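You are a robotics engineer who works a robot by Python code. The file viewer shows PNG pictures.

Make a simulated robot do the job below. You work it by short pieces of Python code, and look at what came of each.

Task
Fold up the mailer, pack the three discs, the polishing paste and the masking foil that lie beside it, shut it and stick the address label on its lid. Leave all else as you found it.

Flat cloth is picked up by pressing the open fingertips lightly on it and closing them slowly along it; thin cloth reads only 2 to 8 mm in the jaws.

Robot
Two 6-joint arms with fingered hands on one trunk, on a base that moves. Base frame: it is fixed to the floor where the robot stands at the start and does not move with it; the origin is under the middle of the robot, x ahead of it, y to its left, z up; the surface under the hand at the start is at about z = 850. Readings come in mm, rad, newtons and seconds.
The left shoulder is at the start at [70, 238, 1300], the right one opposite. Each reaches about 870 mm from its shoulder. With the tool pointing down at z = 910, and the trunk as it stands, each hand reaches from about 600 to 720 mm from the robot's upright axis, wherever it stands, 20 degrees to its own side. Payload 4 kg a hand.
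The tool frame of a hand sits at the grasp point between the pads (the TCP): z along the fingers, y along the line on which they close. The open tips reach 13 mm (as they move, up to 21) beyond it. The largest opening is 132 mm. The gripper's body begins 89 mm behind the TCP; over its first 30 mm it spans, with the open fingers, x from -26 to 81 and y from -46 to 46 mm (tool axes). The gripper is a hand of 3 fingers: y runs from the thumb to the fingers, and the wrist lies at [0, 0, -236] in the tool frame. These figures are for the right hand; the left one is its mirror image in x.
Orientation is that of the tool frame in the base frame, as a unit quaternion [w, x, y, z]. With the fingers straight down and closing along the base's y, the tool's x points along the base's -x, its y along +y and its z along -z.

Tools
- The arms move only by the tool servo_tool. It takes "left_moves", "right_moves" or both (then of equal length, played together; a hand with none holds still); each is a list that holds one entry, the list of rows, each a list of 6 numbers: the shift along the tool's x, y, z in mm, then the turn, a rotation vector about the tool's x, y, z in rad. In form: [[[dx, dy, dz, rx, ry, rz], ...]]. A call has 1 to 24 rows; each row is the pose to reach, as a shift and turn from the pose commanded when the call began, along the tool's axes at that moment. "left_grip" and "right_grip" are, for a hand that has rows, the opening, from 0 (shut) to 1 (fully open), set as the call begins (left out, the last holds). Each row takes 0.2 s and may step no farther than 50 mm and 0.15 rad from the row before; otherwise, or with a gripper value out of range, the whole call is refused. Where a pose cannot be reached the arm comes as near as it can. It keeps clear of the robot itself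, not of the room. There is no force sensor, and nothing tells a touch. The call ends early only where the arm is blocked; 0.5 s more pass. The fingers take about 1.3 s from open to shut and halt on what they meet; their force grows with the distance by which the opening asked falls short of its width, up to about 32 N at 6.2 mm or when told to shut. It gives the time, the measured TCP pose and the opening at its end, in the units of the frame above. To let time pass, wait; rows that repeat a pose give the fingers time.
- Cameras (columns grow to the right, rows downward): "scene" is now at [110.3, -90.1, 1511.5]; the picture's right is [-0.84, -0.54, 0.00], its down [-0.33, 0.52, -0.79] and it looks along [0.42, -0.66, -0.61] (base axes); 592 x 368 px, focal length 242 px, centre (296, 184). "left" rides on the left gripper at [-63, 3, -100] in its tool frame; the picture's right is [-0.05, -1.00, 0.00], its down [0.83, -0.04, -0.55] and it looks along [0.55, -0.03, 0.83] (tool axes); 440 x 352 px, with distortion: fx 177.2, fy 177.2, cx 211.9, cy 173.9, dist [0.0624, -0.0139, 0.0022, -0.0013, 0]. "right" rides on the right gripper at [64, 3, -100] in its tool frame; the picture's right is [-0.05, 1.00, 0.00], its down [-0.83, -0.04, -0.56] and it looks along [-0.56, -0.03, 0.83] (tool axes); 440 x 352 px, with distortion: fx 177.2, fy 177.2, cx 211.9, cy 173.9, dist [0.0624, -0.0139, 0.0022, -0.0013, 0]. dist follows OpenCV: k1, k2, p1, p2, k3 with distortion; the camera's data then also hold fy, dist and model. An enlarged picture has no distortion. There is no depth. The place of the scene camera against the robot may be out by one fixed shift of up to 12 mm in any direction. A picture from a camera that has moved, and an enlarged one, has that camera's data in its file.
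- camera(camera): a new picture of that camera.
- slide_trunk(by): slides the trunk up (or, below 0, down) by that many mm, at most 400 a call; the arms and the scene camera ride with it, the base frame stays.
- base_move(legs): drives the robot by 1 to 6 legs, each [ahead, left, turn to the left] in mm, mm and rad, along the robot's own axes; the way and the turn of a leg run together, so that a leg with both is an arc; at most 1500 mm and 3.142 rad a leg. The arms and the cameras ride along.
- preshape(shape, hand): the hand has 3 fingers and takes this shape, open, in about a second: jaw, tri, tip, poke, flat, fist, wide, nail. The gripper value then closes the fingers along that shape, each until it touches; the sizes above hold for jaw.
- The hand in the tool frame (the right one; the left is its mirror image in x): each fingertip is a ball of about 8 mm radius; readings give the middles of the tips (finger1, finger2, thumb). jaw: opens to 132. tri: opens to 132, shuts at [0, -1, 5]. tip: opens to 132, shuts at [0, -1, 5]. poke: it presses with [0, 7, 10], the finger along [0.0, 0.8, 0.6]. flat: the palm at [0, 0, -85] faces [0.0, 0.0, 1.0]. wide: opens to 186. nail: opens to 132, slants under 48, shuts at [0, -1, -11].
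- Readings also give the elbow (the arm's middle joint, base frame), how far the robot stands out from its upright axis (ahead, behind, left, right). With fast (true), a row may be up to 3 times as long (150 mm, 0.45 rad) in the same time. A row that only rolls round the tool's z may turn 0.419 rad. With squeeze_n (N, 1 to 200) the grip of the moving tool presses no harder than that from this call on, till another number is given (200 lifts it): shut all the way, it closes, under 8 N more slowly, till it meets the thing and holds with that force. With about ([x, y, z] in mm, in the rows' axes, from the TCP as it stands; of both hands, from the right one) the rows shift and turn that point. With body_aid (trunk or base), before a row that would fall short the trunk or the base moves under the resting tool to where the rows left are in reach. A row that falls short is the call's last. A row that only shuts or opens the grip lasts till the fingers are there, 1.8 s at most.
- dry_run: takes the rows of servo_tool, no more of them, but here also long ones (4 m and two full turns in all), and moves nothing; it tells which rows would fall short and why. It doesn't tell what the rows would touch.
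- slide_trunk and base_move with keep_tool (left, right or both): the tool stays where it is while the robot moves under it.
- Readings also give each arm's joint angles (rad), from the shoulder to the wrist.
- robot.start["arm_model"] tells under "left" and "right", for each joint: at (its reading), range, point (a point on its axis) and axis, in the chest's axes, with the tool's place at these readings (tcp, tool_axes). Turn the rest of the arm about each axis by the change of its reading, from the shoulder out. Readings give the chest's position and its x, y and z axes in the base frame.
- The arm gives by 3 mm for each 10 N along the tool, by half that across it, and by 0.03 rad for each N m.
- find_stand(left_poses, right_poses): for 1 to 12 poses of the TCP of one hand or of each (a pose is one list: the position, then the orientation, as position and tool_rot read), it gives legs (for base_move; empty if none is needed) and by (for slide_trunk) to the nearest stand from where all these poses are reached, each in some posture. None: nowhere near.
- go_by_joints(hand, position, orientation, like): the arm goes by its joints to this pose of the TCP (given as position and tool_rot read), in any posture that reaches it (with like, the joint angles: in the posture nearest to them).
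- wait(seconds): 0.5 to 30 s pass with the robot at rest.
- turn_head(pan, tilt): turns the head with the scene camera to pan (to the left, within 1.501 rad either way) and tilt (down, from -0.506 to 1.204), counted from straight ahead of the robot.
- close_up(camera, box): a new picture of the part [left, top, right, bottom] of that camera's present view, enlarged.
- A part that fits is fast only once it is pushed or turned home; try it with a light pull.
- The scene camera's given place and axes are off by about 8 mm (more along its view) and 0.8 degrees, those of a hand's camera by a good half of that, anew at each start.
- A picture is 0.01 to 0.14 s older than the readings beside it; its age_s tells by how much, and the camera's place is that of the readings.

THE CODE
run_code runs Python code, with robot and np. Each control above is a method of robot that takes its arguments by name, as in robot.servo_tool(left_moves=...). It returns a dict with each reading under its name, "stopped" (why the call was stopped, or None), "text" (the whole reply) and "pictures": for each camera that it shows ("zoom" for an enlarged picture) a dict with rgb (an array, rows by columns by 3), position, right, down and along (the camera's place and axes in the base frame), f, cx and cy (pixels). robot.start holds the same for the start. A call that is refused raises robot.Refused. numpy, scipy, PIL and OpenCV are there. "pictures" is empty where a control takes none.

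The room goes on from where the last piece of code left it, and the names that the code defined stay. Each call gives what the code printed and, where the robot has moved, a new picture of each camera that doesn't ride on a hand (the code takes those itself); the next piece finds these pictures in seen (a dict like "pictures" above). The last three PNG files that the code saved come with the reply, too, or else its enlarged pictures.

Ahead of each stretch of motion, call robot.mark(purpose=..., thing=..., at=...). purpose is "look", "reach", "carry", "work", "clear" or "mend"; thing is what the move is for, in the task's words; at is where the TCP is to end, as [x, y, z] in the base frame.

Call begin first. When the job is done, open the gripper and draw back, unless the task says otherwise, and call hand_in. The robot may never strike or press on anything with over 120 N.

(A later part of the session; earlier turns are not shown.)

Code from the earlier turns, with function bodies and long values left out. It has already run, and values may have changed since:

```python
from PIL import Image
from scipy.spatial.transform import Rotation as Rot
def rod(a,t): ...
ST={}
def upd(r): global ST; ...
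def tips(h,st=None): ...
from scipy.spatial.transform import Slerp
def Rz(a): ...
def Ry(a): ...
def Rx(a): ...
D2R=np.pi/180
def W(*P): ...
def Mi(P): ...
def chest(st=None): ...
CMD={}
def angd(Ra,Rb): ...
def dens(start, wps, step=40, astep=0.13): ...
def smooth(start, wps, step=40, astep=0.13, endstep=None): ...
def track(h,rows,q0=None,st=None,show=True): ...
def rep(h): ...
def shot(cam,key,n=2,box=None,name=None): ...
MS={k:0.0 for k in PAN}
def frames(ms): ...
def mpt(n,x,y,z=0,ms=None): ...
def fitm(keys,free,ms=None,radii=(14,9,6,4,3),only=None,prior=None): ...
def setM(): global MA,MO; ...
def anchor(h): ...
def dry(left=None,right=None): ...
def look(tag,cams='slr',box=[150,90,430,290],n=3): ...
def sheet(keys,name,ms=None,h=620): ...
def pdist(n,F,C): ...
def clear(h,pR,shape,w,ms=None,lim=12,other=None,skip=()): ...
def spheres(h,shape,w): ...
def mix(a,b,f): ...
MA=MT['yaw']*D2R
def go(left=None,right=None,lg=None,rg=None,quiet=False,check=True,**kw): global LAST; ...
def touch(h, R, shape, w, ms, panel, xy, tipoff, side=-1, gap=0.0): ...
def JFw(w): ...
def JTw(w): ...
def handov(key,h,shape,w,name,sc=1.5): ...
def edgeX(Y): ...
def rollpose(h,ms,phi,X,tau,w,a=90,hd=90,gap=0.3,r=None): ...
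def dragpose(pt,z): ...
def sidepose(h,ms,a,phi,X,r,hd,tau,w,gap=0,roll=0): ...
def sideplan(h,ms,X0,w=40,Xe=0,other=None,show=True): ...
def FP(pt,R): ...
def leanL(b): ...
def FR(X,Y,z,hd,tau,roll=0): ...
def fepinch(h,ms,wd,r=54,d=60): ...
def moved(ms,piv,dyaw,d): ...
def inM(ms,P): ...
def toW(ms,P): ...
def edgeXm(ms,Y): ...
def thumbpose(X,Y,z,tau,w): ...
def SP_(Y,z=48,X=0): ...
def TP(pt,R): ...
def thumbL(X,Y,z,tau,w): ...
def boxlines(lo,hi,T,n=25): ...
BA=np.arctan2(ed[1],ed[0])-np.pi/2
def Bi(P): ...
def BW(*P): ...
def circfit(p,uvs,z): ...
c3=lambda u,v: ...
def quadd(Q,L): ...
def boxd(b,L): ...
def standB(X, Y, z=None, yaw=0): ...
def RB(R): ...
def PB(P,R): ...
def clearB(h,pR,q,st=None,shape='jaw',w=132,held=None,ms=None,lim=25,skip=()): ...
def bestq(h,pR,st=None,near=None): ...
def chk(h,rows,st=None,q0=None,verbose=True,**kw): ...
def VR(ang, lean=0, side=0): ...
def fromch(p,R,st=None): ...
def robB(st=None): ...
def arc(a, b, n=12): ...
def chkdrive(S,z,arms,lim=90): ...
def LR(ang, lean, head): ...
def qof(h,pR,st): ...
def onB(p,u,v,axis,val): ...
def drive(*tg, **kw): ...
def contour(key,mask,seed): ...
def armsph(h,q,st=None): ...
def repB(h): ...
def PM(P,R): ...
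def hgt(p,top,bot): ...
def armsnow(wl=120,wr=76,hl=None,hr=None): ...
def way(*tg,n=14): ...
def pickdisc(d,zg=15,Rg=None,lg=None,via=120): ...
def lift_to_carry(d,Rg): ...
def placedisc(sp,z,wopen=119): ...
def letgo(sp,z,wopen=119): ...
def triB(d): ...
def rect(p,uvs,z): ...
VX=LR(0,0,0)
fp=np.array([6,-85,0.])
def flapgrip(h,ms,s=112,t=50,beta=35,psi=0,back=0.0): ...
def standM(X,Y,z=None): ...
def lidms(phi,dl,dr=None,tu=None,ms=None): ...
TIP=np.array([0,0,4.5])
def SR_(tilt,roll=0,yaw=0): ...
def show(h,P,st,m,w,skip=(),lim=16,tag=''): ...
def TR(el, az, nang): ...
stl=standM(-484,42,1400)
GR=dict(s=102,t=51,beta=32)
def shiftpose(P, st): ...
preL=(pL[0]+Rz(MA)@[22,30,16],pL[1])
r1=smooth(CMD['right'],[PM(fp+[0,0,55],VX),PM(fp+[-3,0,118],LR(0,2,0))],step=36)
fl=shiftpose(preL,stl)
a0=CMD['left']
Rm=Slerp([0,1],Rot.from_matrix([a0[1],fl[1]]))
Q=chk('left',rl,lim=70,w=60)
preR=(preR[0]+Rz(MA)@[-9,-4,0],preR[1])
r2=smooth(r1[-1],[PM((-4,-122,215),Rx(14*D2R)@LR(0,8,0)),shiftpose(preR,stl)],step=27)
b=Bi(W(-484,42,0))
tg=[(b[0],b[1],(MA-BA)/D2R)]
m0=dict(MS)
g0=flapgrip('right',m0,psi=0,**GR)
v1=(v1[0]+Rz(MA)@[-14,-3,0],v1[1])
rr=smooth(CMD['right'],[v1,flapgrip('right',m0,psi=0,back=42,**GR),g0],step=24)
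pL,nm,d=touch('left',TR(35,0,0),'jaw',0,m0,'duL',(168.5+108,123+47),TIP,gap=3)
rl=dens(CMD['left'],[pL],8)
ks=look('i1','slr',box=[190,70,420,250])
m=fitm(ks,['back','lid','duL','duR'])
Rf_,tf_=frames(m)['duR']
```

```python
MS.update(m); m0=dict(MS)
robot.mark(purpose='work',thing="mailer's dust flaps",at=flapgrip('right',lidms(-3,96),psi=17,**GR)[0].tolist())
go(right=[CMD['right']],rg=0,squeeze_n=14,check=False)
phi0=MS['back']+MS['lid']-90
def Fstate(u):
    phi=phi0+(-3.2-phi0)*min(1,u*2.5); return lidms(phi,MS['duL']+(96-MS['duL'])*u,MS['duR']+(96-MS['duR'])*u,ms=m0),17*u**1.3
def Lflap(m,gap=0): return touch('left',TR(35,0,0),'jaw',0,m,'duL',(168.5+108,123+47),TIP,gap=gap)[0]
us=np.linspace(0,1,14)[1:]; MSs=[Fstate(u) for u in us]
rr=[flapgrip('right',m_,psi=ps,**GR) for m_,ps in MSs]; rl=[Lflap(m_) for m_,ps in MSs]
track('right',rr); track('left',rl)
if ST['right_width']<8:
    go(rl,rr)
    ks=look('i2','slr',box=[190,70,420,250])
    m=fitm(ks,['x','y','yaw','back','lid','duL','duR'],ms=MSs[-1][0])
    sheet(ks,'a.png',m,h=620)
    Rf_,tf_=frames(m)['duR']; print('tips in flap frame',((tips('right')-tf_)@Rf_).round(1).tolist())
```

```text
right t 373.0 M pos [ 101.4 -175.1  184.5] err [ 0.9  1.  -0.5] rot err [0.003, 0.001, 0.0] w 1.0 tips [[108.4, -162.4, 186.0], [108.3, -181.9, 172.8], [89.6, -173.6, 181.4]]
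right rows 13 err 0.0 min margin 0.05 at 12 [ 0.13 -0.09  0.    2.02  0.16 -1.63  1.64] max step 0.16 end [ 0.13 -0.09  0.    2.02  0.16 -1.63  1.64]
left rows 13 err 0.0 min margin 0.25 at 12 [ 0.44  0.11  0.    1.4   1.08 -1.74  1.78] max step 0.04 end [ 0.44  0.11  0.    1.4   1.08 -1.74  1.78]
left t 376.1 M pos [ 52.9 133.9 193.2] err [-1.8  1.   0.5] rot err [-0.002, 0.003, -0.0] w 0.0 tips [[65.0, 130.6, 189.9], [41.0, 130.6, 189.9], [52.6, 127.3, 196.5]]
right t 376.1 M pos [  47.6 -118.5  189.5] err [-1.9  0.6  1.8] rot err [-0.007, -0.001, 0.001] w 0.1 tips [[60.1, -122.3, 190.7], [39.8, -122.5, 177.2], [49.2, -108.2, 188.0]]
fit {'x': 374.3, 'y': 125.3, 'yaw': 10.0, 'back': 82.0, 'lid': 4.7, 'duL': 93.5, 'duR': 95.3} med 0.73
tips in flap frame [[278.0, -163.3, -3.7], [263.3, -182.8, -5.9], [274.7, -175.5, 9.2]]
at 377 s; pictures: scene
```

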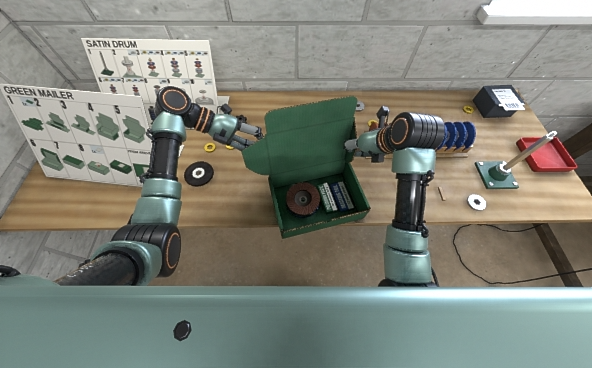

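View /workdir/runs/start0/a.png

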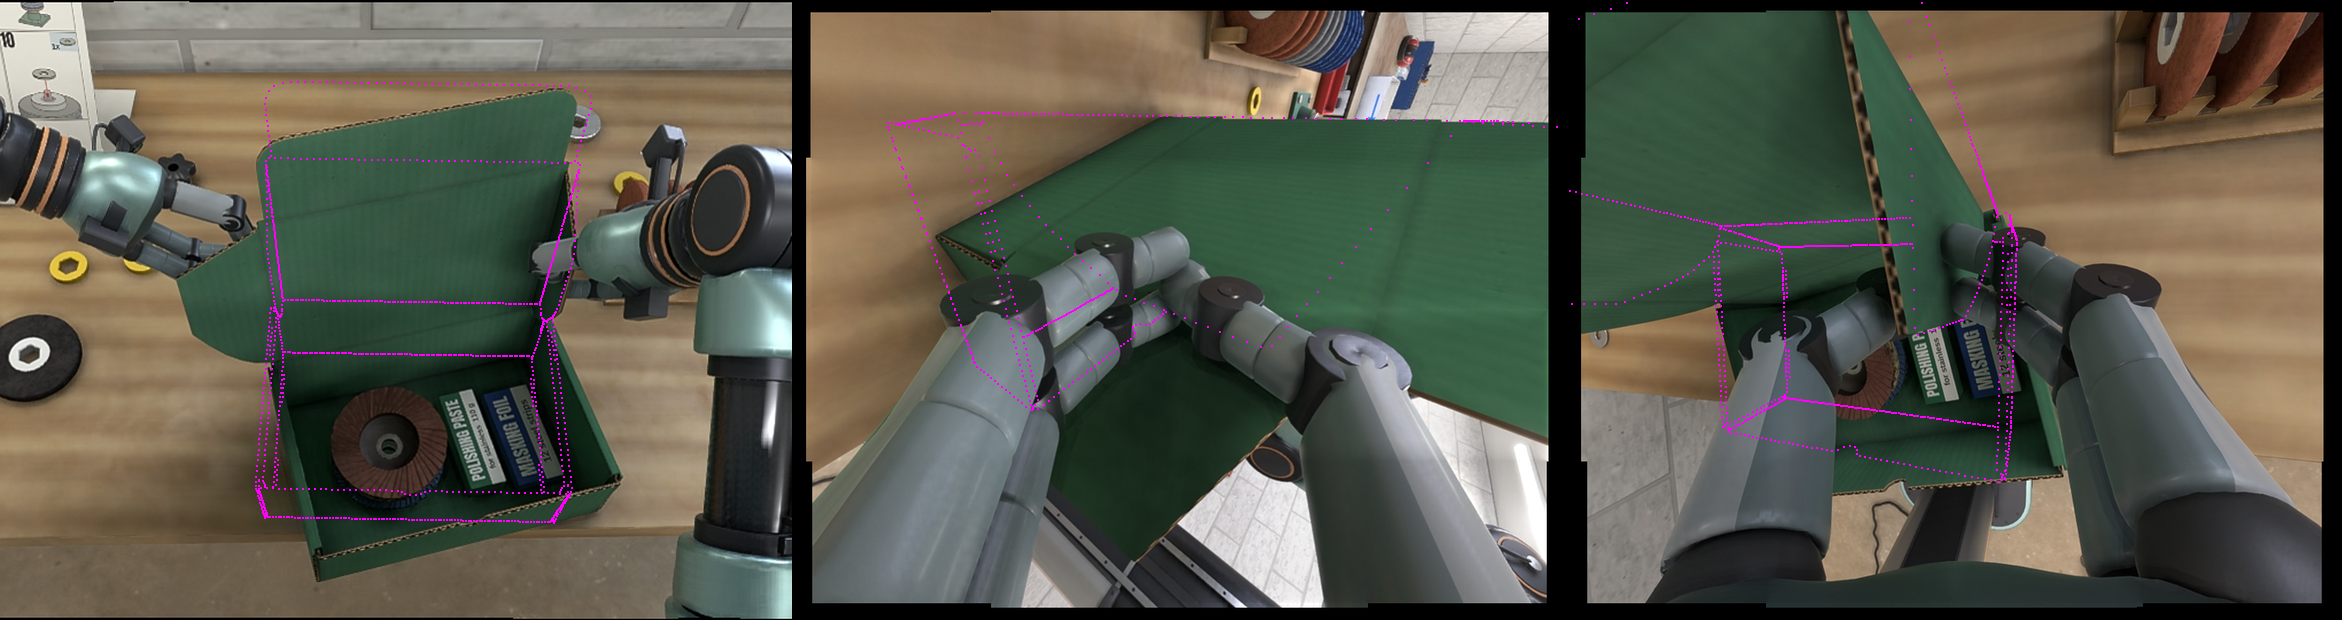

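```python
best=None
ms1=dict(MSs[-1][0]); ms1=moved(ms1,(97,-123),14,(0,0)); ms1.update(duL=15,duR=85,lid=6,back=85.3)
m=fitm(ks[:1],['x','y','yaw','back','lid','duL','duR'],ms=ms1,radii=(30,20,14,9,6,4,3))
m=fitm(ks,['x','y','yaw','z','pitch','roll','back','lid','duL','duR','tuck','front'],ms=m,radii=(9,6,4,3))
sheet(ks,'a.png',m,h=620)
for n in ('duR','duL'):
    Rf_,tf_=frames(m)[n]; print(n,'tips',((tips('right' if n=='duR' else 'left')-tf_)@Rf_).round(1).tolist())
print('corners in B',[Bi(mpt('base',x,y,ms=m)).round(0).tolist() for x,y in ((-90,133),(-90,-133),(90,133),(90,-133))])
def zoom(cam,box,name,k=2):
    t=robot.close_up(camera=cam,box=box)['pictures']['zoom']; im=Image.fromarray(t['rgb']); im.resize((im.width*k,im.height*k),Image.LANCZOS).save(name); return t
zoom('scene',[235,145,315,195],'b.png'); zoom('left',[30,90,150,186],'c.png');
```

```text
fit {'x': 351.5, 'y': 97.6, 'yaw': 25.7, 'back': 87.2, 'lid': -2.6, 'duL': 6.8, 'duR': 103.2} med 0.52
fit {'x': 353.0, 'y': 97.9, 'yaw': 25.6, 'z': 850.1, 'pitch': 0.6, 'roll': -0.5, 'back': 85.2, 'lid': -0.3, 'duL': 7.5, 'duR': 101.9, 'tuck': 2.8, 'front': 87.9} med 0.55
duR tips [[275.9, -164.4, -8.1], [260.9, -183.7, -6.8], [272.9, -174.3, 6.7]]
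duL tips [[282.6, 117.0, -27.4], [280.8, 126.2, -5.3], [288.2, 118.7, -14.1]]
corners in B [[-46.0, 87.0, -2.0], [17.0, -171.0, 0.0], [129.0, 130.0, -0.0], [192.0, -129.0, 2.0]]
at 379 s; pictures: b.png, c.png
```

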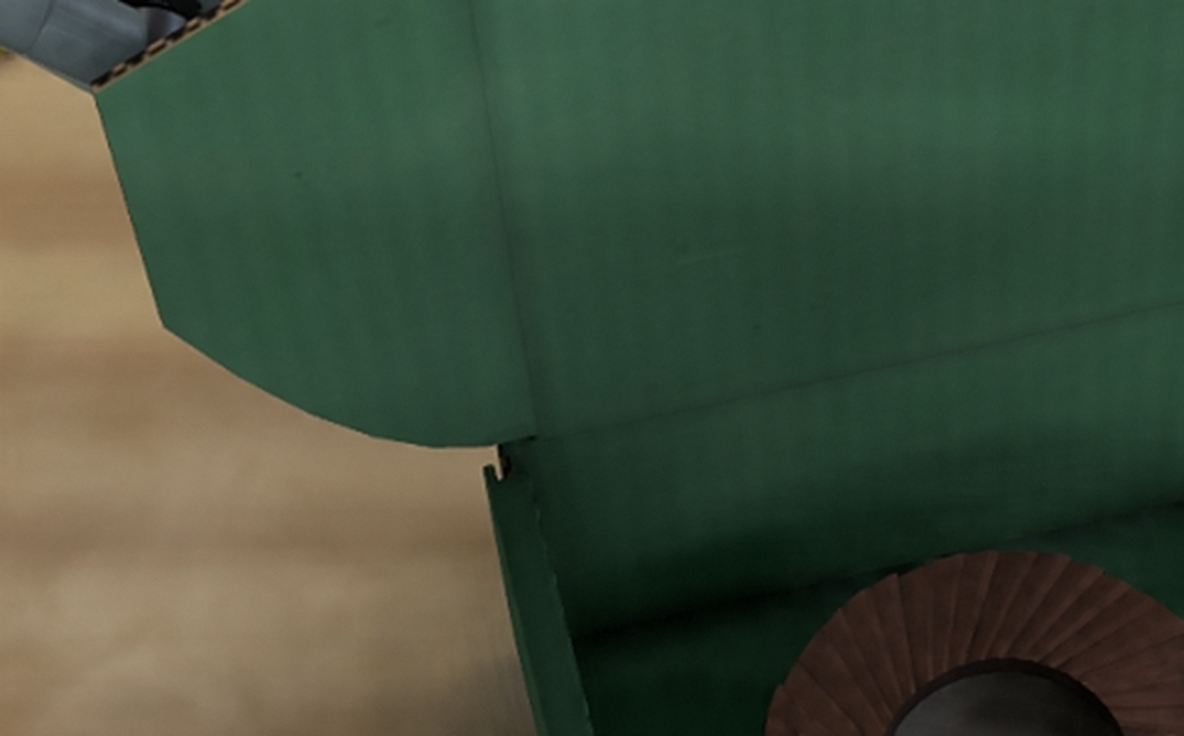

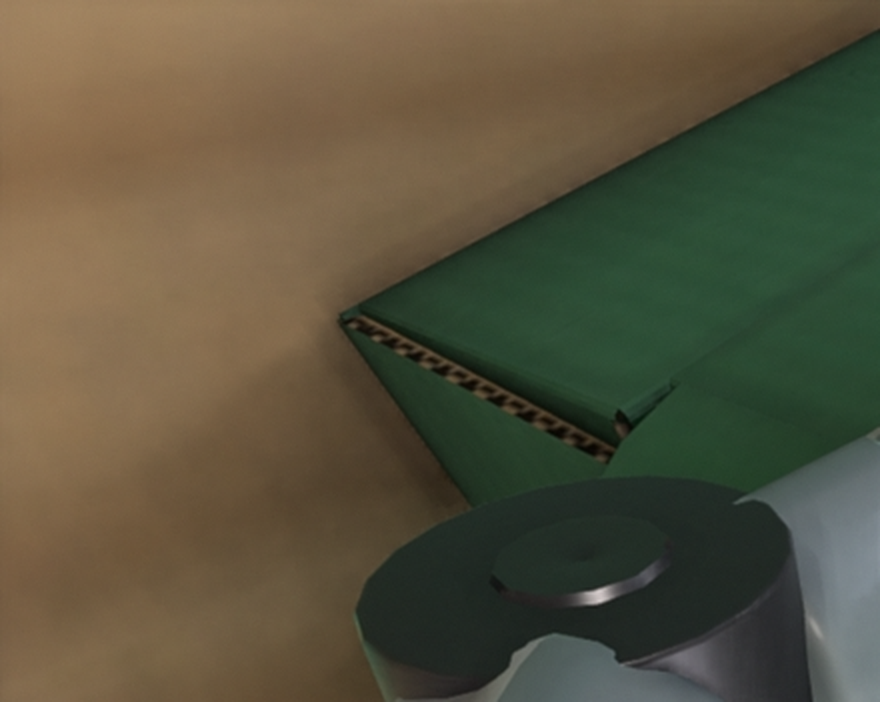

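View /workdir/runs/start0/a.png

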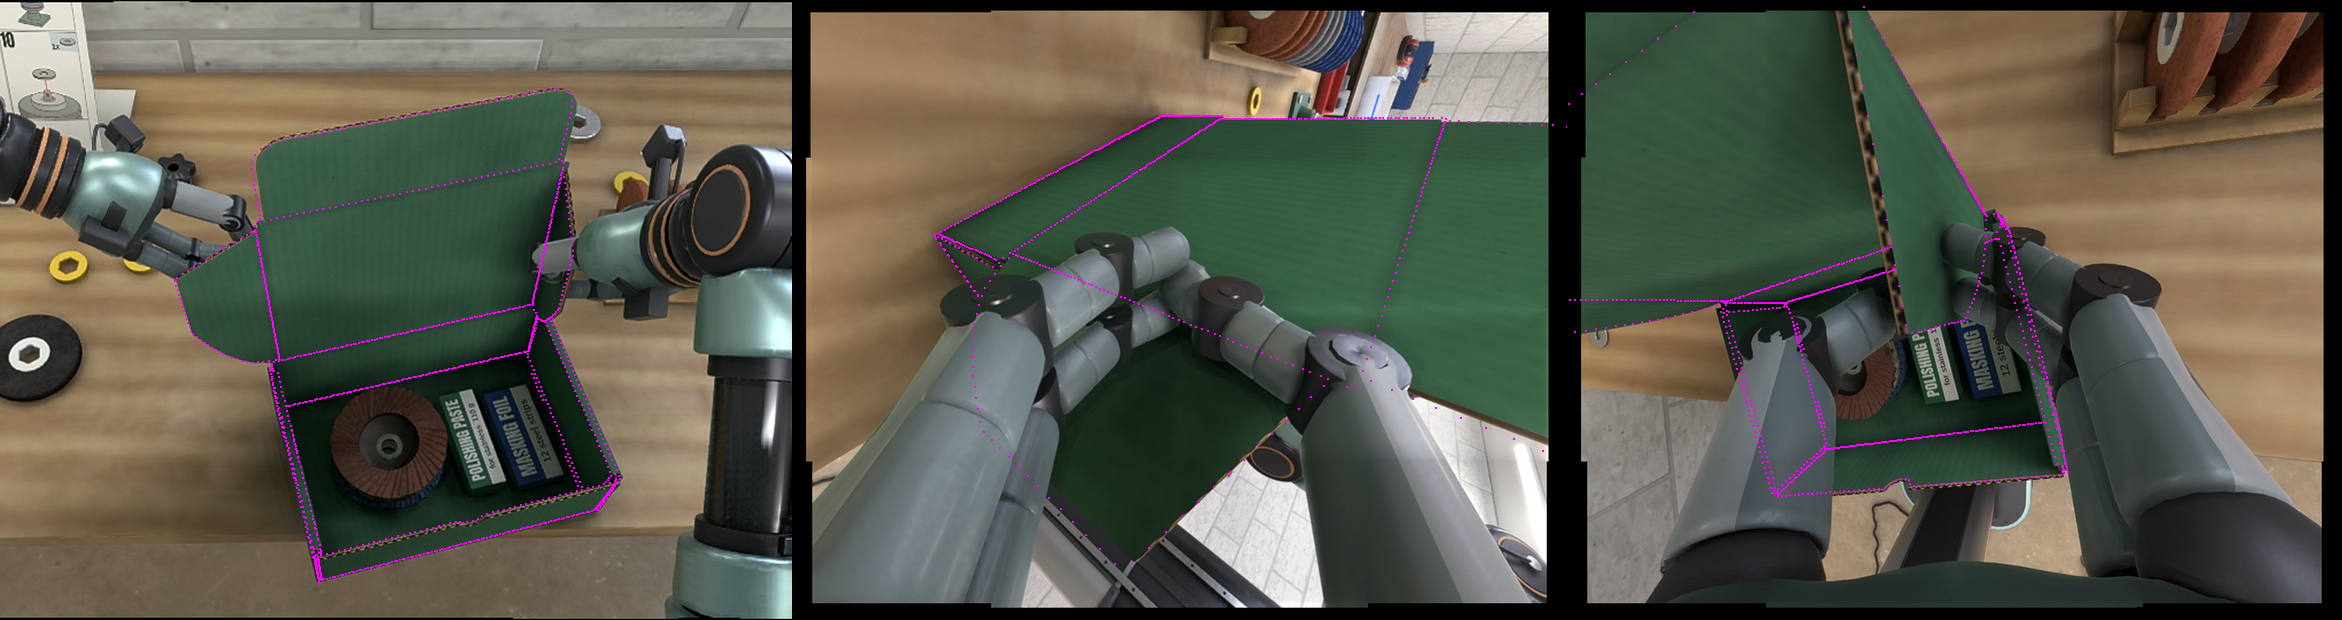

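```python
m=fitm(ks,['x','y','yaw','back','lid','duL','duR','tuck','front'],ms=dict(m,z=851.4,pitch=0.,roll=0.),radii=(4,3))
MS.update(m); mA=dict(MS)
tb=BW(128,12,0); mB=dict(mA,x=tb[0],y=tb[1],yaw=BA/D2R-0.5,back=85.3,lid=2.5,duR=96)
MO=np.array([mB['x'],mB['y']]); MA=mB['yaw']*D2R; print('robot in target frame',Mi(chest()[0]))
GL=dict(s=104,t=50,beta=38)
gl=flapgrip('left',mA,**GL); a0=CMD['left']; Rl,_=frames(mA)['lid']
Rm=Slerp([0,1],Rot.from_matrix([a0[1],gl[1]]))
v0=(a0[0]+Rl@[6,30,-20],Rm(0.15).as_matrix()); v1=(flapgrip('left',mA,back=62,**GL)[0]+Rl@[-8,4,-26],Rm(0.7).as_matrix()); v2=flapgrip('left',mA,back=58,**GL)
rl=smooth(a0,[v0,v1,v2,flapgrip('left',mA,back=36,**GL),gl],step=22,astep=0.14); print(len(rl))
Q=track('left',rl)[0]
for i,(P,q) in enumerate(zip(rl,Q)):
    print(i,Mi(P[0]).round(0),clearB('left',P,q,w=min(42,i*7),lim=20)[:2])
```

```text
fit {'x': 353.0, 'y': 98.6, 'yaw': 25.5, 'back': 85.9, 'lid': -0.3, 'duL': 8.9, 'duR': 102.7, 'tuck': 2.6, 'front': 87.1} med 0.71
robot in target frame [-507.78   39.33  550.9 ]
13
left rows 13 err 0.0 min margin 0.16 at 6 [ 0.37  0.29  0.    1.71  1.04 -1.84  1.12] max step 0.11 end [ 0.23  0.1   0.    1.85  0.73 -1.78  0.7 ]
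0 [ 42. 139. 195.] [(11.2, 'f2tip', 'duL'), (17.3, 'f2tip', 'lid')]
1 [ 47. 156. 198.] []
2 [ 45. 169. 202.] []
3 [ 39. 182. 208.] []
4 [ 30. 193. 215.] [(12.7, 'thd', 'duL')]
5 [ 20. 201. 221.] [(4.7, 'thtip', 'duL')]
6 [ 10. 206. 226.] [(6.2, 'thtip', 'duL')]
7 [  2. 206. 229.] [(12.4, 'thtip', 'duL')]
8 [ -8. 202. 232.] [(19.9, 'thtip', 'duL')]
9 [-14. 196. 233.] []
10 [-11. 184. 220.] []
11 [ -7. 173. 203.] []
12 [ -4. 161. 187.] []
at 379 s; pictures: none, as the robot has not moved
```

```python
v0=(a0[0]+Rl@[6,34,-20],Rm(0.15).as_matrix()); v1=(flapgrip('left',mA,back=70,**GL)[0]+Rl@[-8,8,-26],Rm(0.7).as_matrix()); v2=flapgrip('left',mA,back=64,**GL)
rl=smooth(a0,[v0,v1,v2,flapgrip('left',mA,back=36,**GL),gl],step=24,astep=0.145)
print(min([c_[0] for i,P in enumerate(rl[2:]) for c_ in clear('left',P,'jaw',min(42,(i+2)*7),mA,lim=40)]))
robot.mark(purpose='mend',thing="mailer's left dust flap",at=gl[0].tolist())
go(rl,lg=42/132)
ks=look('i3','slr',box=[190,70,420,250])
m=fitm(ks,['x','y','yaw','back','lid','duL','duR'])
sheet(ks,'a.png',m,h=620)
def tipsin(m):
    for n,h in (('duR','right'),('duL','left')):
        Rf_,tf_=frames(m)[n]; print(n,'tips',((tips(h)-tf_)@Rf_).round(1).tolist())
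tipsin(m)
```

```text
12.8
left t 382.2 M pos [ -5.6 159.8 185.9] err [-2.  -0.9 -1.2] rot err [-0.004, 0.002, 0.001] w 40.4 tips [[26.3, 159.6, 186.4], [17.3, 175.7, 171.1], [-32.4, 145.6, 185.0]]
fit {'x': 352.3, 'y': 98.7, 'yaw': 25.5, 'back': 85.1, 'lid': 0.8, 'duL': 7.7, 'duR': 103.2} med 0.83
duR tips [[277.4, -163.3, -9.6], [261.9, -183.2, -8.0], [273.6, -174.1, 5.8]]
duL tips [[277.1, 162.9, -27.0], [261.5, 181.0, -25.7], [271.4, 171.7, 32.5]]
at 382 s; pictures: scene
```

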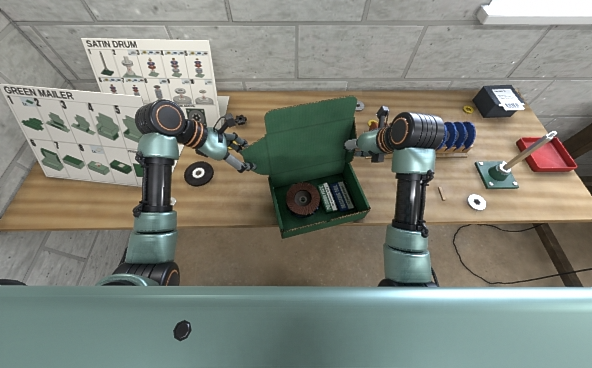

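View /workdir/runs/start0/a.png

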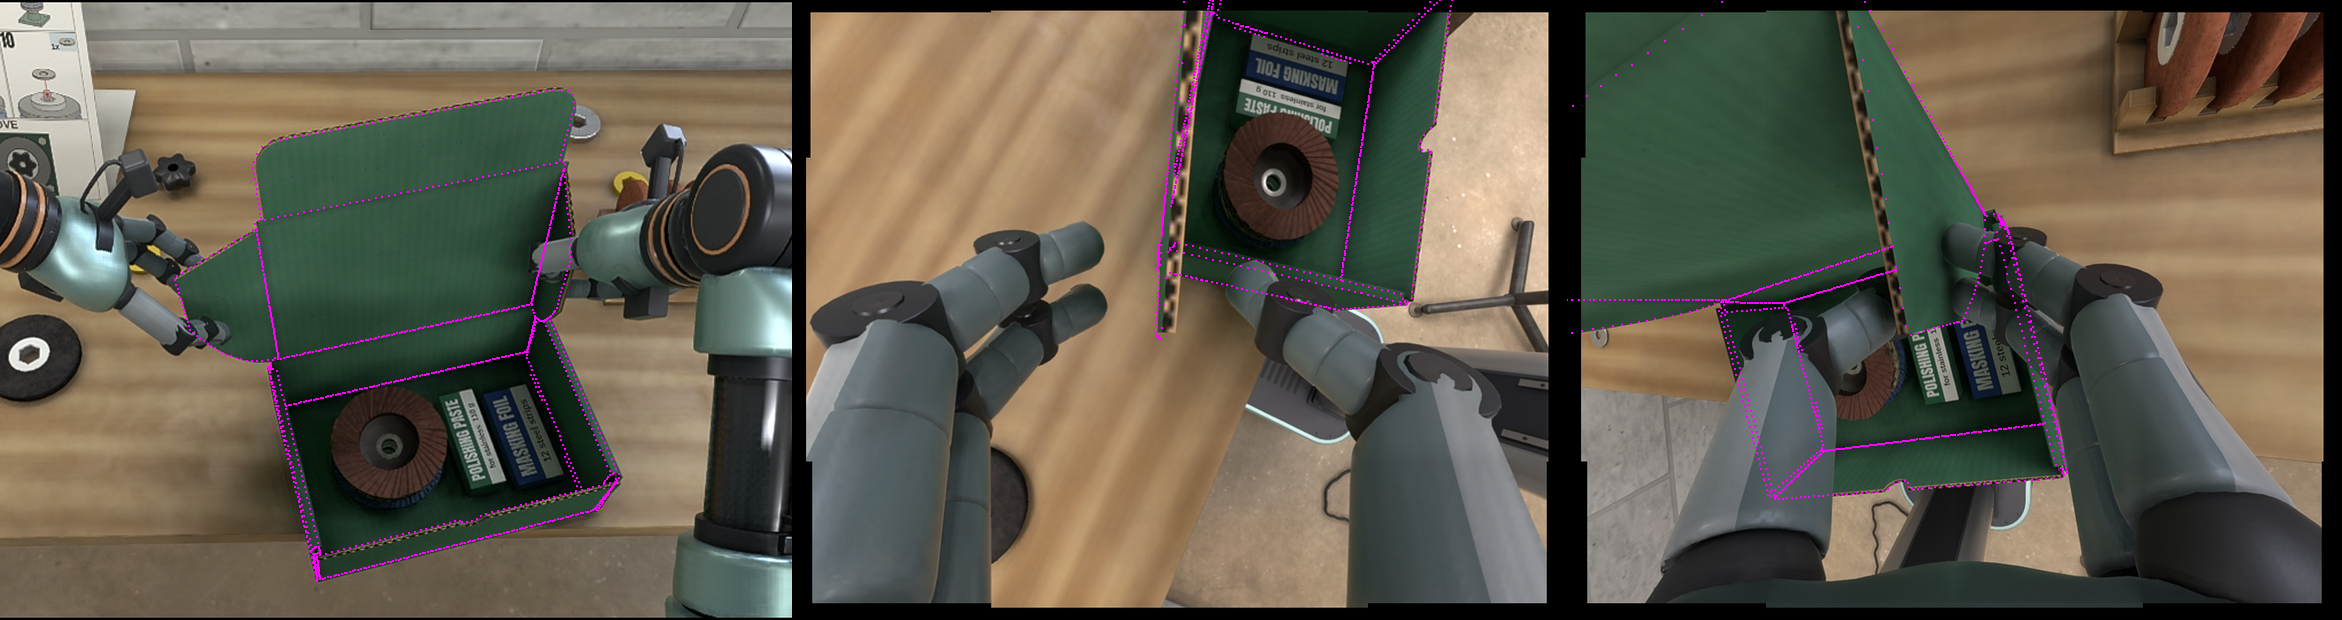

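```python
def fade(start,nominal0,rows,us):
    dp=start[0]-nominal0[0]; rv=Rot.from_matrix(start[1]@nominal0[1].T).as_rotvec()
    return [(p+dp*(1-u),Rot.from_rotvec(rv*(1-u)).as_matrix()@R) for (p,R),u in zip(rows,us)]
go([CMD['left']],lg=0,squeeze_n=24,check=False)
mB.update(duL=40); us=(1-np.cos(np.linspace(0,np.pi,12)[1:]))/2*0.5+np.linspace(0,1,12)[1:]*0.5
Ms=[mix(mA,mB,u) for u in us]
rl=fade(CMD['left'],flapgrip('left',mA,**GL),[flapgrip('left',m_,**GL) for m_ in Ms],us)
rr=fade(CMD['right'],flapgrip('right',mA,psi=17,**GR),[flapgrip('right',m_,psi=17,**GR) for m_ in Ms],us)
track('left',rl); track('right',rr)
robot.mark(purpose='mend',thing='mailer',at=rl[-1][0].tolist())
if ST['left_width']<8:
    go(rl,rr,lg=0,rg=0,squeeze_n=24)
    ks=look('i4','slr',box=[190,70,420,250])
    m=fitm(ks,['x','y','yaw','back','lid','duL','duR'],ms=mB,radii=(20,14,9,6,4,3))
    sheet(ks,'a.png',m,h=620); tipsin(m); print({k:round(mB[k],1) for k in ('x','y','yaw')})
```

```text
left t 384.7 M pos [ -5.6 159.4 185.5] err [-2.  -1.3 -1.6] rot err [-0.003, -0.0, 0.002] w 0.0 tips [[5.3, 150.4, 188.6], [-1.7, 168.5, 174.0], [-11.2, 155.3, 183.7]]
left rows 11 err 0.0 min margin 0.16 at 10 [ 0.32  0.02  0.    1.74  0.5  -1.62  0.86] max step 0.03 end [ 0.32  0.02  0.    1.74  0.5  -1.62  0.86]
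right rows 11 err 0.0 min margin 0.01 at 10 [ 0.19 -0.13  0.    1.93  0.13 -1.58  1.61] max step 0.03 end [ 0.19 -0.13  0.    1.93  0.13 -1.58  1.61]
left t 387.4 M pos [ 66.6 162.8 188. ] err [-0.6 -0.7  0. ] rot err [0.006, 0.0, -0.003] w 0.0 tips [[79.6, 157.2, 191.1], [69.2, 173.3, 177.4], [63.7, 158.2, 185.5]]
right t 387.4 M pos [  46.4 -120.5  190. ] err [-1.2 -1.4  3.2] rot err [-0.007, 0.002, -0.002] w 0.4 tips [[59.1, -125.9, 190.1], [37.6, -123.1, 179.8], [48.3, -110.9, 188.8]]
fit {'x': 388.9, 'y': 135.4, 'yaw': 12.3, 'back': 84.8, 'lid': -1.4, 'duL': 28.1, 'duR': 100.7} med 0.76
duR tips [[275.1, -162.4, -7.9], [262.4, -182.8, -8.6], [272.6, -175.4, 5.1]]
duL tips [[279.0, 162.4, -3.3], [264.1, 180.7, -3.4], [271.6, 170.6, 9.5]]
{'x': np.float64(400.1), 'y': np.float64(141.2), 'yaw': np.float64(11.5)}
at 387 s; pictures: scene
```

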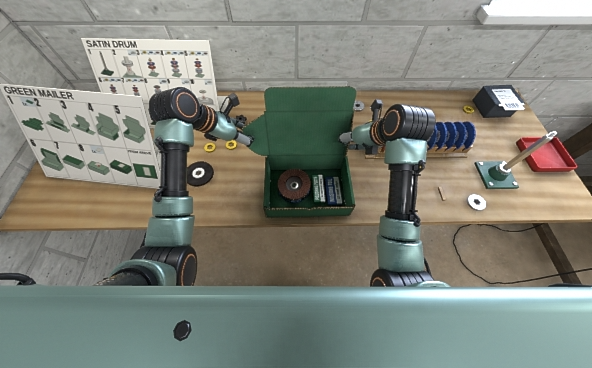

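View /workdir/runs/start0/a.png

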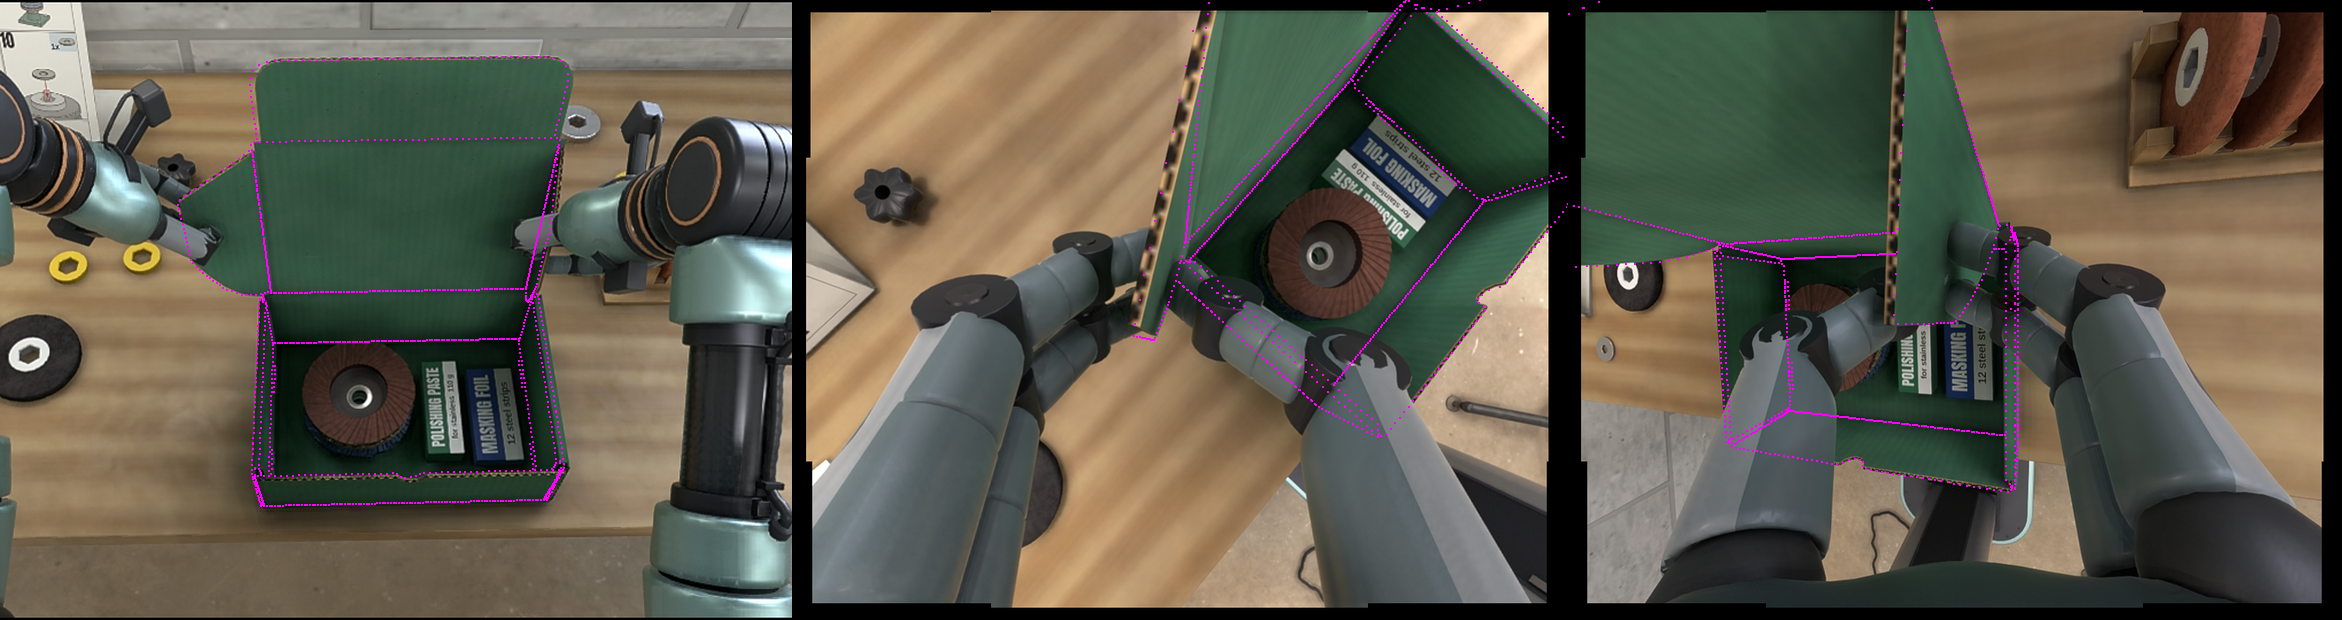

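```python
MS.update(m); setM(); mC=dict(MS); print(Mi(chest()[0]))
GL=dict(s=103,t=48.5,beta=38)
def Lpinch(m,lead,psi):
    return flapgrip('left',m,psi=psi,**GL)[0],flapgrip('left',dict(m,duL=m['duL']+lead),psi=psi,**GL)[1]
def Lcage(m,R,w,pen=1.5,s=103,t=50):
    # the two finger balls on the left flap's outer face
    Rf,tf=frames(m)['duL']; B=np.array([[12,w/2+8.5,4.5],[-12,w/2+8.5,4.5]])@R.T; n=Rf[:,2]
    return Rf@np.array([168.5+s,123+t,-0.5-9.4+pen])+tf-B.mean(0)-n*((B@n).max()-(B@n).mean()),R
us=np.linspace(0,1,7)[1:]
rA=fade(CMD['left'],Lpinch(mC,12,0),[Lpinch(dict(mC,duL=28+(70-28)*u),12*(1-u)+4*u,24*u**1.2) for u in us],us)
Q,_=track('left',rA)
Rend=rA[-1][1]
for P,q,u in zip(rA,Q,us): print(Mi(P[0]).round(0),q[1].round(2),[c_ for c_ in clear('left',P,'jaw',3,dict(mC,duL=28+42*u),lim=3)])
rB=[]
for u in np.linspace(0,1,6)[1:]:
    m_=dict(mC,duL=70+27*u); R=Rz(-12*u*D2R)@Rend; P=Lcage(m_,R,26); rB.append(P)
    nm,C,r_=spheres('left','jaw',26); d=pdist('duL',frames(m_),P[0]+C@P[1].T)-r_
    print(Mi(P[0]).round(0),'%.2f'%qof('left',P,ST)[0],sorted(zip(d.round(1).tolist(),nm))[:3],'thumb',min(x for x,n in zip(d,nm) if n[:2]=='th').round(1),clear('left',P,'jaw',26,m_,lim=15,skip=('duL',)))
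```

```text
[-496.5    47.51  551.6 ]
left rows 6 err 0.0 min margin 0.13 at 3 [ 0.29 -0.01  0.    1.78  0.5  -1.64  1.2 ] max step 0.09 end [ 0.26 -0.01  0.    1.79  0.56 -1.61  1.36]
[ 78. 163. 189.] 0.0 [(-3.9, 'f2tip', 'duL')]
[ 73. 160. 189.] -0.01 [(-3.1, 'f2tip', 'duL')]
[ 70. 156. 189.] -0.01 [(-2.3, 'f2tip', 'duL')]
[ 67. 152. 190.] -0.01 [(-1.7, 'f2tip', 'duL')]
[ 64. 147. 190.] -0.01 [(-1.2, 'f2tip', 'duL')]
[ 63. 142. 190.] -0.01 [(-0.8, 'f2tip', 'duL')]
[ 51. 130. 199.] 0.09 [(-1.5, 'f1tip'), (-0.2, 'f2tip'), (2.4, 'f1d')] thumb 18.5 []
[ 49. 127. 199.] 0.10 [(-1.5, 'f1tip'), (2.4, 'f2tip'), (2.6, 'f1d')] thumb 15.3 []
[ 47. 125. 199.] 0.10 [(-1.5, 'f1tip'), (2.8, 'f1d'), (5.0, 'f2tip')] thumb 12.6 []
[ 45. 122. 199.] 0.10 [(-1.5, 'f1tip'), (2.9, 'f1d'), (7.3, 'f1d')] thumb 10.4 []
[ 44. 119. 199.] 0.10 [(-1.5, 'f1tip'), (2.9, 'f1d'), (7.3, 'f1d')] thumb 8.8 []
at 387 s; pictures: none, as the robot has not moved
```

```python
us=np.linspace(0,1,7)[1:]
rA=fade(CMD['left'],Lpinch(mC,12,0),[Lpinch(dict(mC,duL=28+(72-28)*u),12*(1-u)+5*u,21*u**1.2) for u in us],us)
Rend=rA[-1][1]; rB=[Lcage(dict(mC,duL=72+25*u),Rz(-7*u*D2R)@Rend,24,s=96,t=50) for u in np.linspace(0,1,5)[1:]]
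track('left',rA+rB); print([Mi(P[0]).round(0).tolist() for P in rA[-1:]+rB])
robot.mark(purpose='work',thing="mailer's left dust flap",at=rB[-1][0].tolist())
go(rA,quiet=True)
ks=look('i5','sl',box=[190,70,420,250]); m=fitm(ks,['x','y','yaw','back','lid','duL','duR'],ms=dict(mC,duL=72),radii=(20,14,9,6,4,3))
if abs(m['duL']-72)<14 and abs(m['yaw']-mC['yaw'])<3:
    go(rB,lg=24/132)
    ks=look('i6','slr',box=[190,70,420,250]); m=fitm(ks,['x','y','yaw','back','lid','duL','duR'],ms=dict(m,duL=96),radii=(20,14,9,6,4,3))
sheet(ks,'a.png',m,h=620); tipsin(m)
```

```text
left rows 10 err 0.0 min margin 0.01 at 9 [ 0.23 -0.13  0.    1.85  0.41 -1.67  1.28] max step 0.09 end [ 0.23 -0.13  0.    1.85  0.41 -1.67  1.28]
[[62.0, 141.0, 190.0], [51.0, 127.0, 191.0], [49.0, 123.0, 191.0], [47.0, 119.0, 191.0], [46.0, 115.0, 191.0]]
fit {'x': 389.5, 'y': 135.5, 'yaw': 11.2, 'back': 84.7, 'lid': -1.6, 'duL': 70.7, 'duR': 100.9} med 0.94
left t 390.4 M pos [ 44.3 114.9 194.8] err [-1.4 -0.5  3.7] rot err [-0.002, -0.006, 0.006] w 28.8 tips [[67.3, 129.6, 189.0], [46.4, 131.4, 177.7], [34.6, 95.8, 199.5]]
fit {'x': 388.1, 'y': 134.5, 'yaw': 12.7, 'back': 84.8, 'lid': -1.0, 'duL': 90.2, 'duR': 101.6} med 0.88
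duR tips [[273.8, -162.8, -7.6], [261.4, -183.3, -8.5], [271.4, -176.0, 5.3]]
duL tips [[274.3, 162.7, -7.0], [260.8, 182.2, -9.1], [281.2, 196.7, 26.5]]
at 390 s; pictures: scene
```

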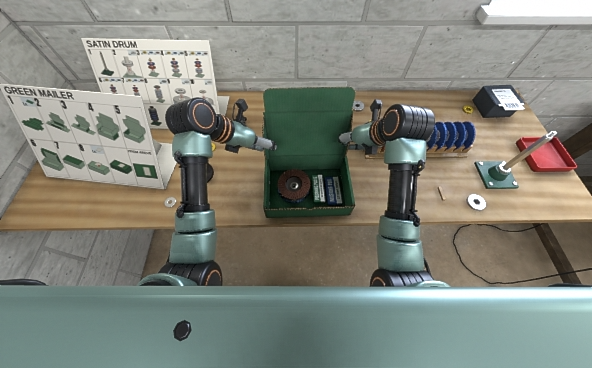

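View /workdir/runs/start0/a.png

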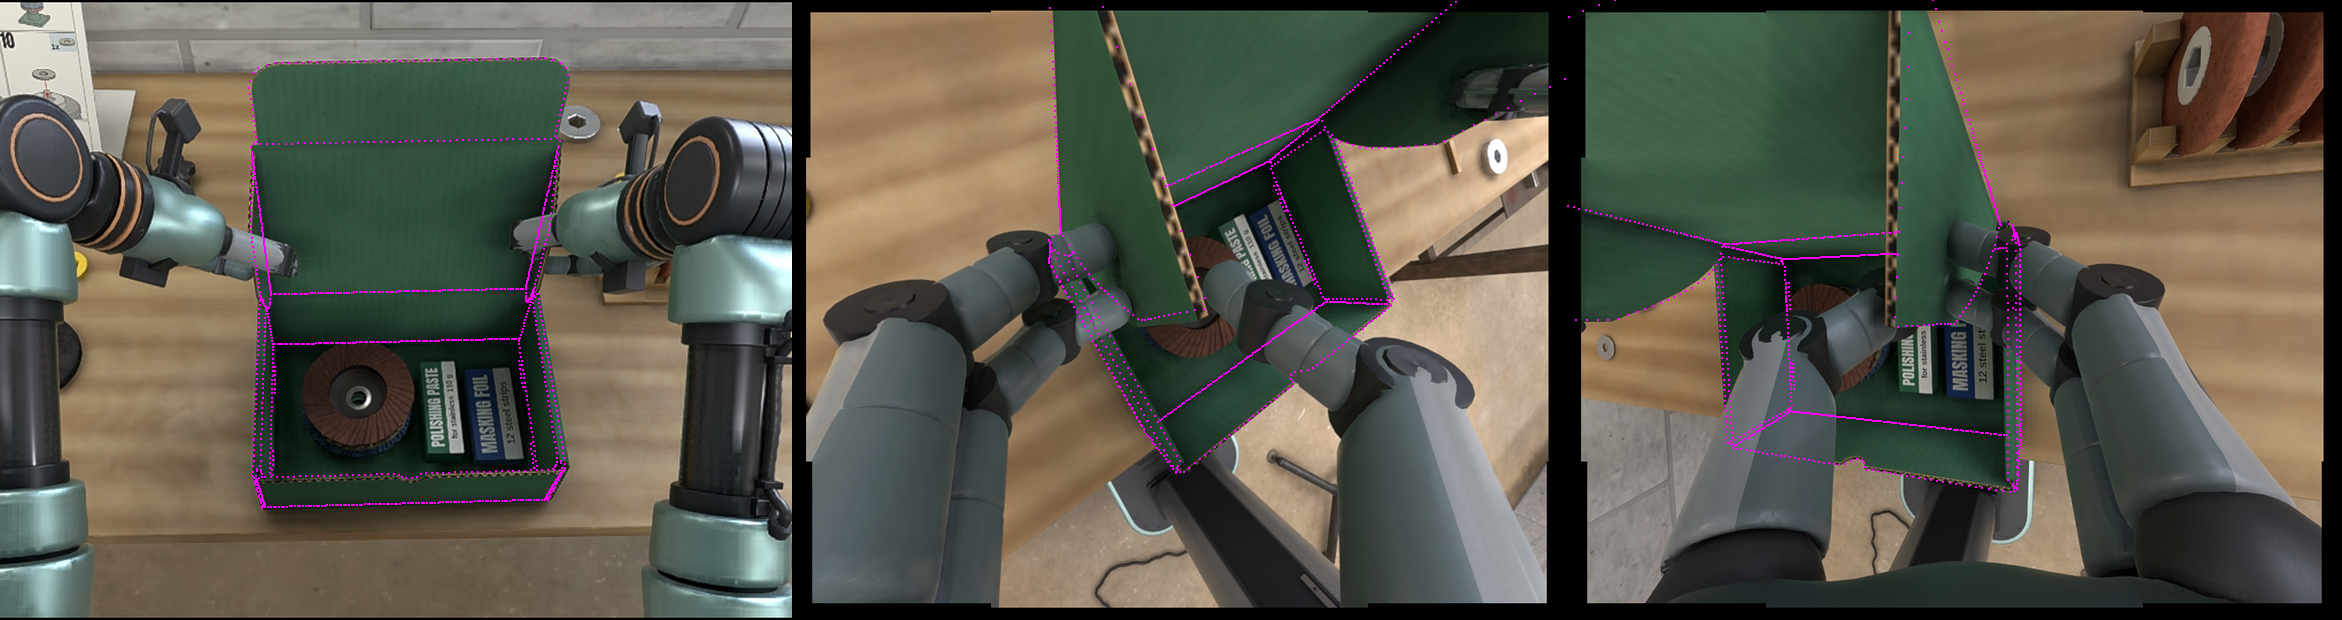

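```python
MS.update(m); MS.update(x=388.6,y=135.0,yaw=12.4); setM(); mD=dict(MS); phiD=mD['back']+mD['lid']-90; print(phiD)
RL0=CMD['left'][1]; sax=frames(mD)['lid'][0][:,0]; yax=Rz(MA)[:,1]
def Dstate(u):
    phi=phiD+(42-phiD)*u; dl=90+5*min(1,u*5)-3*max(0,(u-0.7)/0.3); dr=101.5-7.5*u
    m_=lidms(phi,dl,dr,ms=mD)
    R=rod(yax,-(phi-phiD)*0.55*D2R)@rod(sax,-15*min(1,u*1.6)*D2R)@RL0
    return m_,Lcage(m_,R,29,pen=3.0,s=99,t=49),flapgrip('right',m_,psi=17+7*min(1,u*1.6),**GR)
us=np.linspace(0,1,13)[1:]; Ds=[Dstate(u) for u in us]; D0=Dstate(0)
print('start offsets',(CMD['left'][0]-D0[1][0])@Rz(MA),(CMD['right'][0]-D0[2][0])@Rz(MA),angd(CMD['right'][1],D0[2][1]))
rl=fade(CMD['left'],D0[1],[d[1] for d in Ds],np.minimum(1,us*2)); rr=fade(CMD['right'],D0[2],[d[2] for d in Ds],np.minimum(1,us*2))
QL,_=track('left',rl); QR,_=track('right',rr)
for d,a,b,qa,qb in zip(Ds,rl,rr,QL,QR):
    nm,C,r_=spheres('left','jaw',29); dd=pdist('duL',frames(d[0]),a[0]+C@a[1].T)-r_
    print('%.0f'%(d[0]['back']+d[0]['lid']-90),Mi(a[0]).round(0),qa[1].round(2),'f %.1f th %.1f'%(dd.min(),min(x for x,n in zip(dd,nm) if n[:2]=='th')),clear('left',a,'jaw',29,d[0],lim=15,skip=('duL',))[:1],'|',qb[[1,4,5]].round(2),clear('right',b,'jaw',1,d[0],lim=15,skip=('duR',))[:1])
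print(dry(rl,rr)['text'][:200])
```

```text
-6.176578738990457
start offsets [-0.09 -1.4  -3.28] [ 1.73 -2.2  -3.  ] 0.10560281728204564
left rows 12 err 0.0 min margin 0.01 at 0 [ 0.19 -0.13  0.    1.88  0.43 -1.65  1.23] max step 0.06 end [-0.21 -0.05  0.    1.98  0.67 -1.18  0.64]
right rows 12 err 0.0 min margin 0.03 at 0 [ 0.12 -0.11  0.    1.98  0.17 -1.51  1.6 ] max step 0.31 end [-0.4   0.05  0.    1.85  1.31 -0.42  0.4 ]
-2 [ 38. 115. 188.] -0.13 f -4.2 th 16.4 [] | [-0.11  0.17 -1.51] []
2 [ 29. 115. 185.] -0.12 f -3.9 th 14.5 [] | [-0.1   0.21 -1.43] []
6 [ 22. 115. 181.] -0.11 f -3.7 th 13.2 [] | [-0.08  0.25 -1.33] []
10 [ 14. 116. 176.] -0.1 f -3.4 th 12.0 [] | [-0.06  0.29 -1.23] []
14 [  8. 117. 171.] -0.09 f -3.2 th 10.7 [] | [-0.04  0.34 -1.13] []
18 [  1. 119. 166.] -0.07 f -3.0 th 9.4 [] | [-0.03  0.39 -1.02] []
22 [ -5. 119. 159.] -0.06 f -3.0 th 8.3 [] | [ 0.    0.48 -0.89] []
26 [-10. 120. 153.] -0.05 f -3.0 th 7.3 [] | [ 0.02  0.57 -0.77] []
30 [-15. 120. 146.] -0.05 f -3.0 th 6.2 [] | [ 0.03  0.68 -0.66] []
34 [-19. 121. 138.] -0.05 f -3.0 th 5.0 [] | [ 0.04  0.82 -0.55] []
38 [-23. 121. 131.] -0.05 f -3.0 th 3.9 [] | [ 0.05  1.03 -0.47] []
42 [-26. 122. 123.] -0.05 f -3.0 th 2.8 [] | [ 0.05  1.31 -0.42] []
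every row is in reach
left fingertips at the last pose, as now bent (base frame): [[361.0, 262.0, 979.0], [346.0, 266.0, 960.0], [325.0, 229.0, 971.0]]
right fingertips at the last pose, as now bent (
at 390 s; pictures: scene
```

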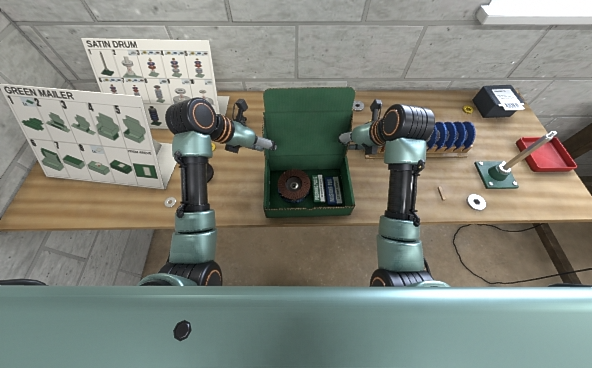

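```python
robot.mark(purpose='work',thing="mailer's lid",at=rr[-1][0].tolist())
go(rl[:7],rr[:7])
ks=look('i7','slr',box=[190,70,420,250]); m=fitm(ks,['x','y','yaw','back','lid','duL','duR'],ms=Ds[6][0],radii=(20,14,9,6,4,3))
sheet(ks,'a.png',m,h=620); tipsin(m)
zoom('scene',[250,130,370,205],'b.png');
```

```text
left t 392.4 M pos [ -6.6 121.2 163.2] err [-1.7  1.7  3.7] rot err [0.003, -0.003, 0.004] w 25.0 tips [[15.7, 124.7, 165.0], [3.8, 136.3, 148.0], [-21.6, 105.0, 164.4]]
right t 392.4 M pos [   5.7 -119.2  160.7] err [-3.2 -0.7  3.3] rot err [-0.012, 0.004, -0.01] w 0.9 tips [[17.0, -124.7, 167.0], [4.2, -123.2, 146.2], [6.2, -109.0, 161.0]]
fit {'x': 388.5, 'y': 134.0, 'yaw': 12.7, 'back': 90.2, 'lid': 19.3, 'duL': 96.5, 'duR': 99.8} med 0.94
duR tips [[275.0, -162.3, -7.7], [259.6, -181.3, -9.3], [272.9, -176.8, 5.9]]
duL tips [[273.1, 163.0, -7.1], [261.0, 178.3, -20.6], [284.9, 200.4, 8.2]]
at 392 s; pictures: scene, b.png
```

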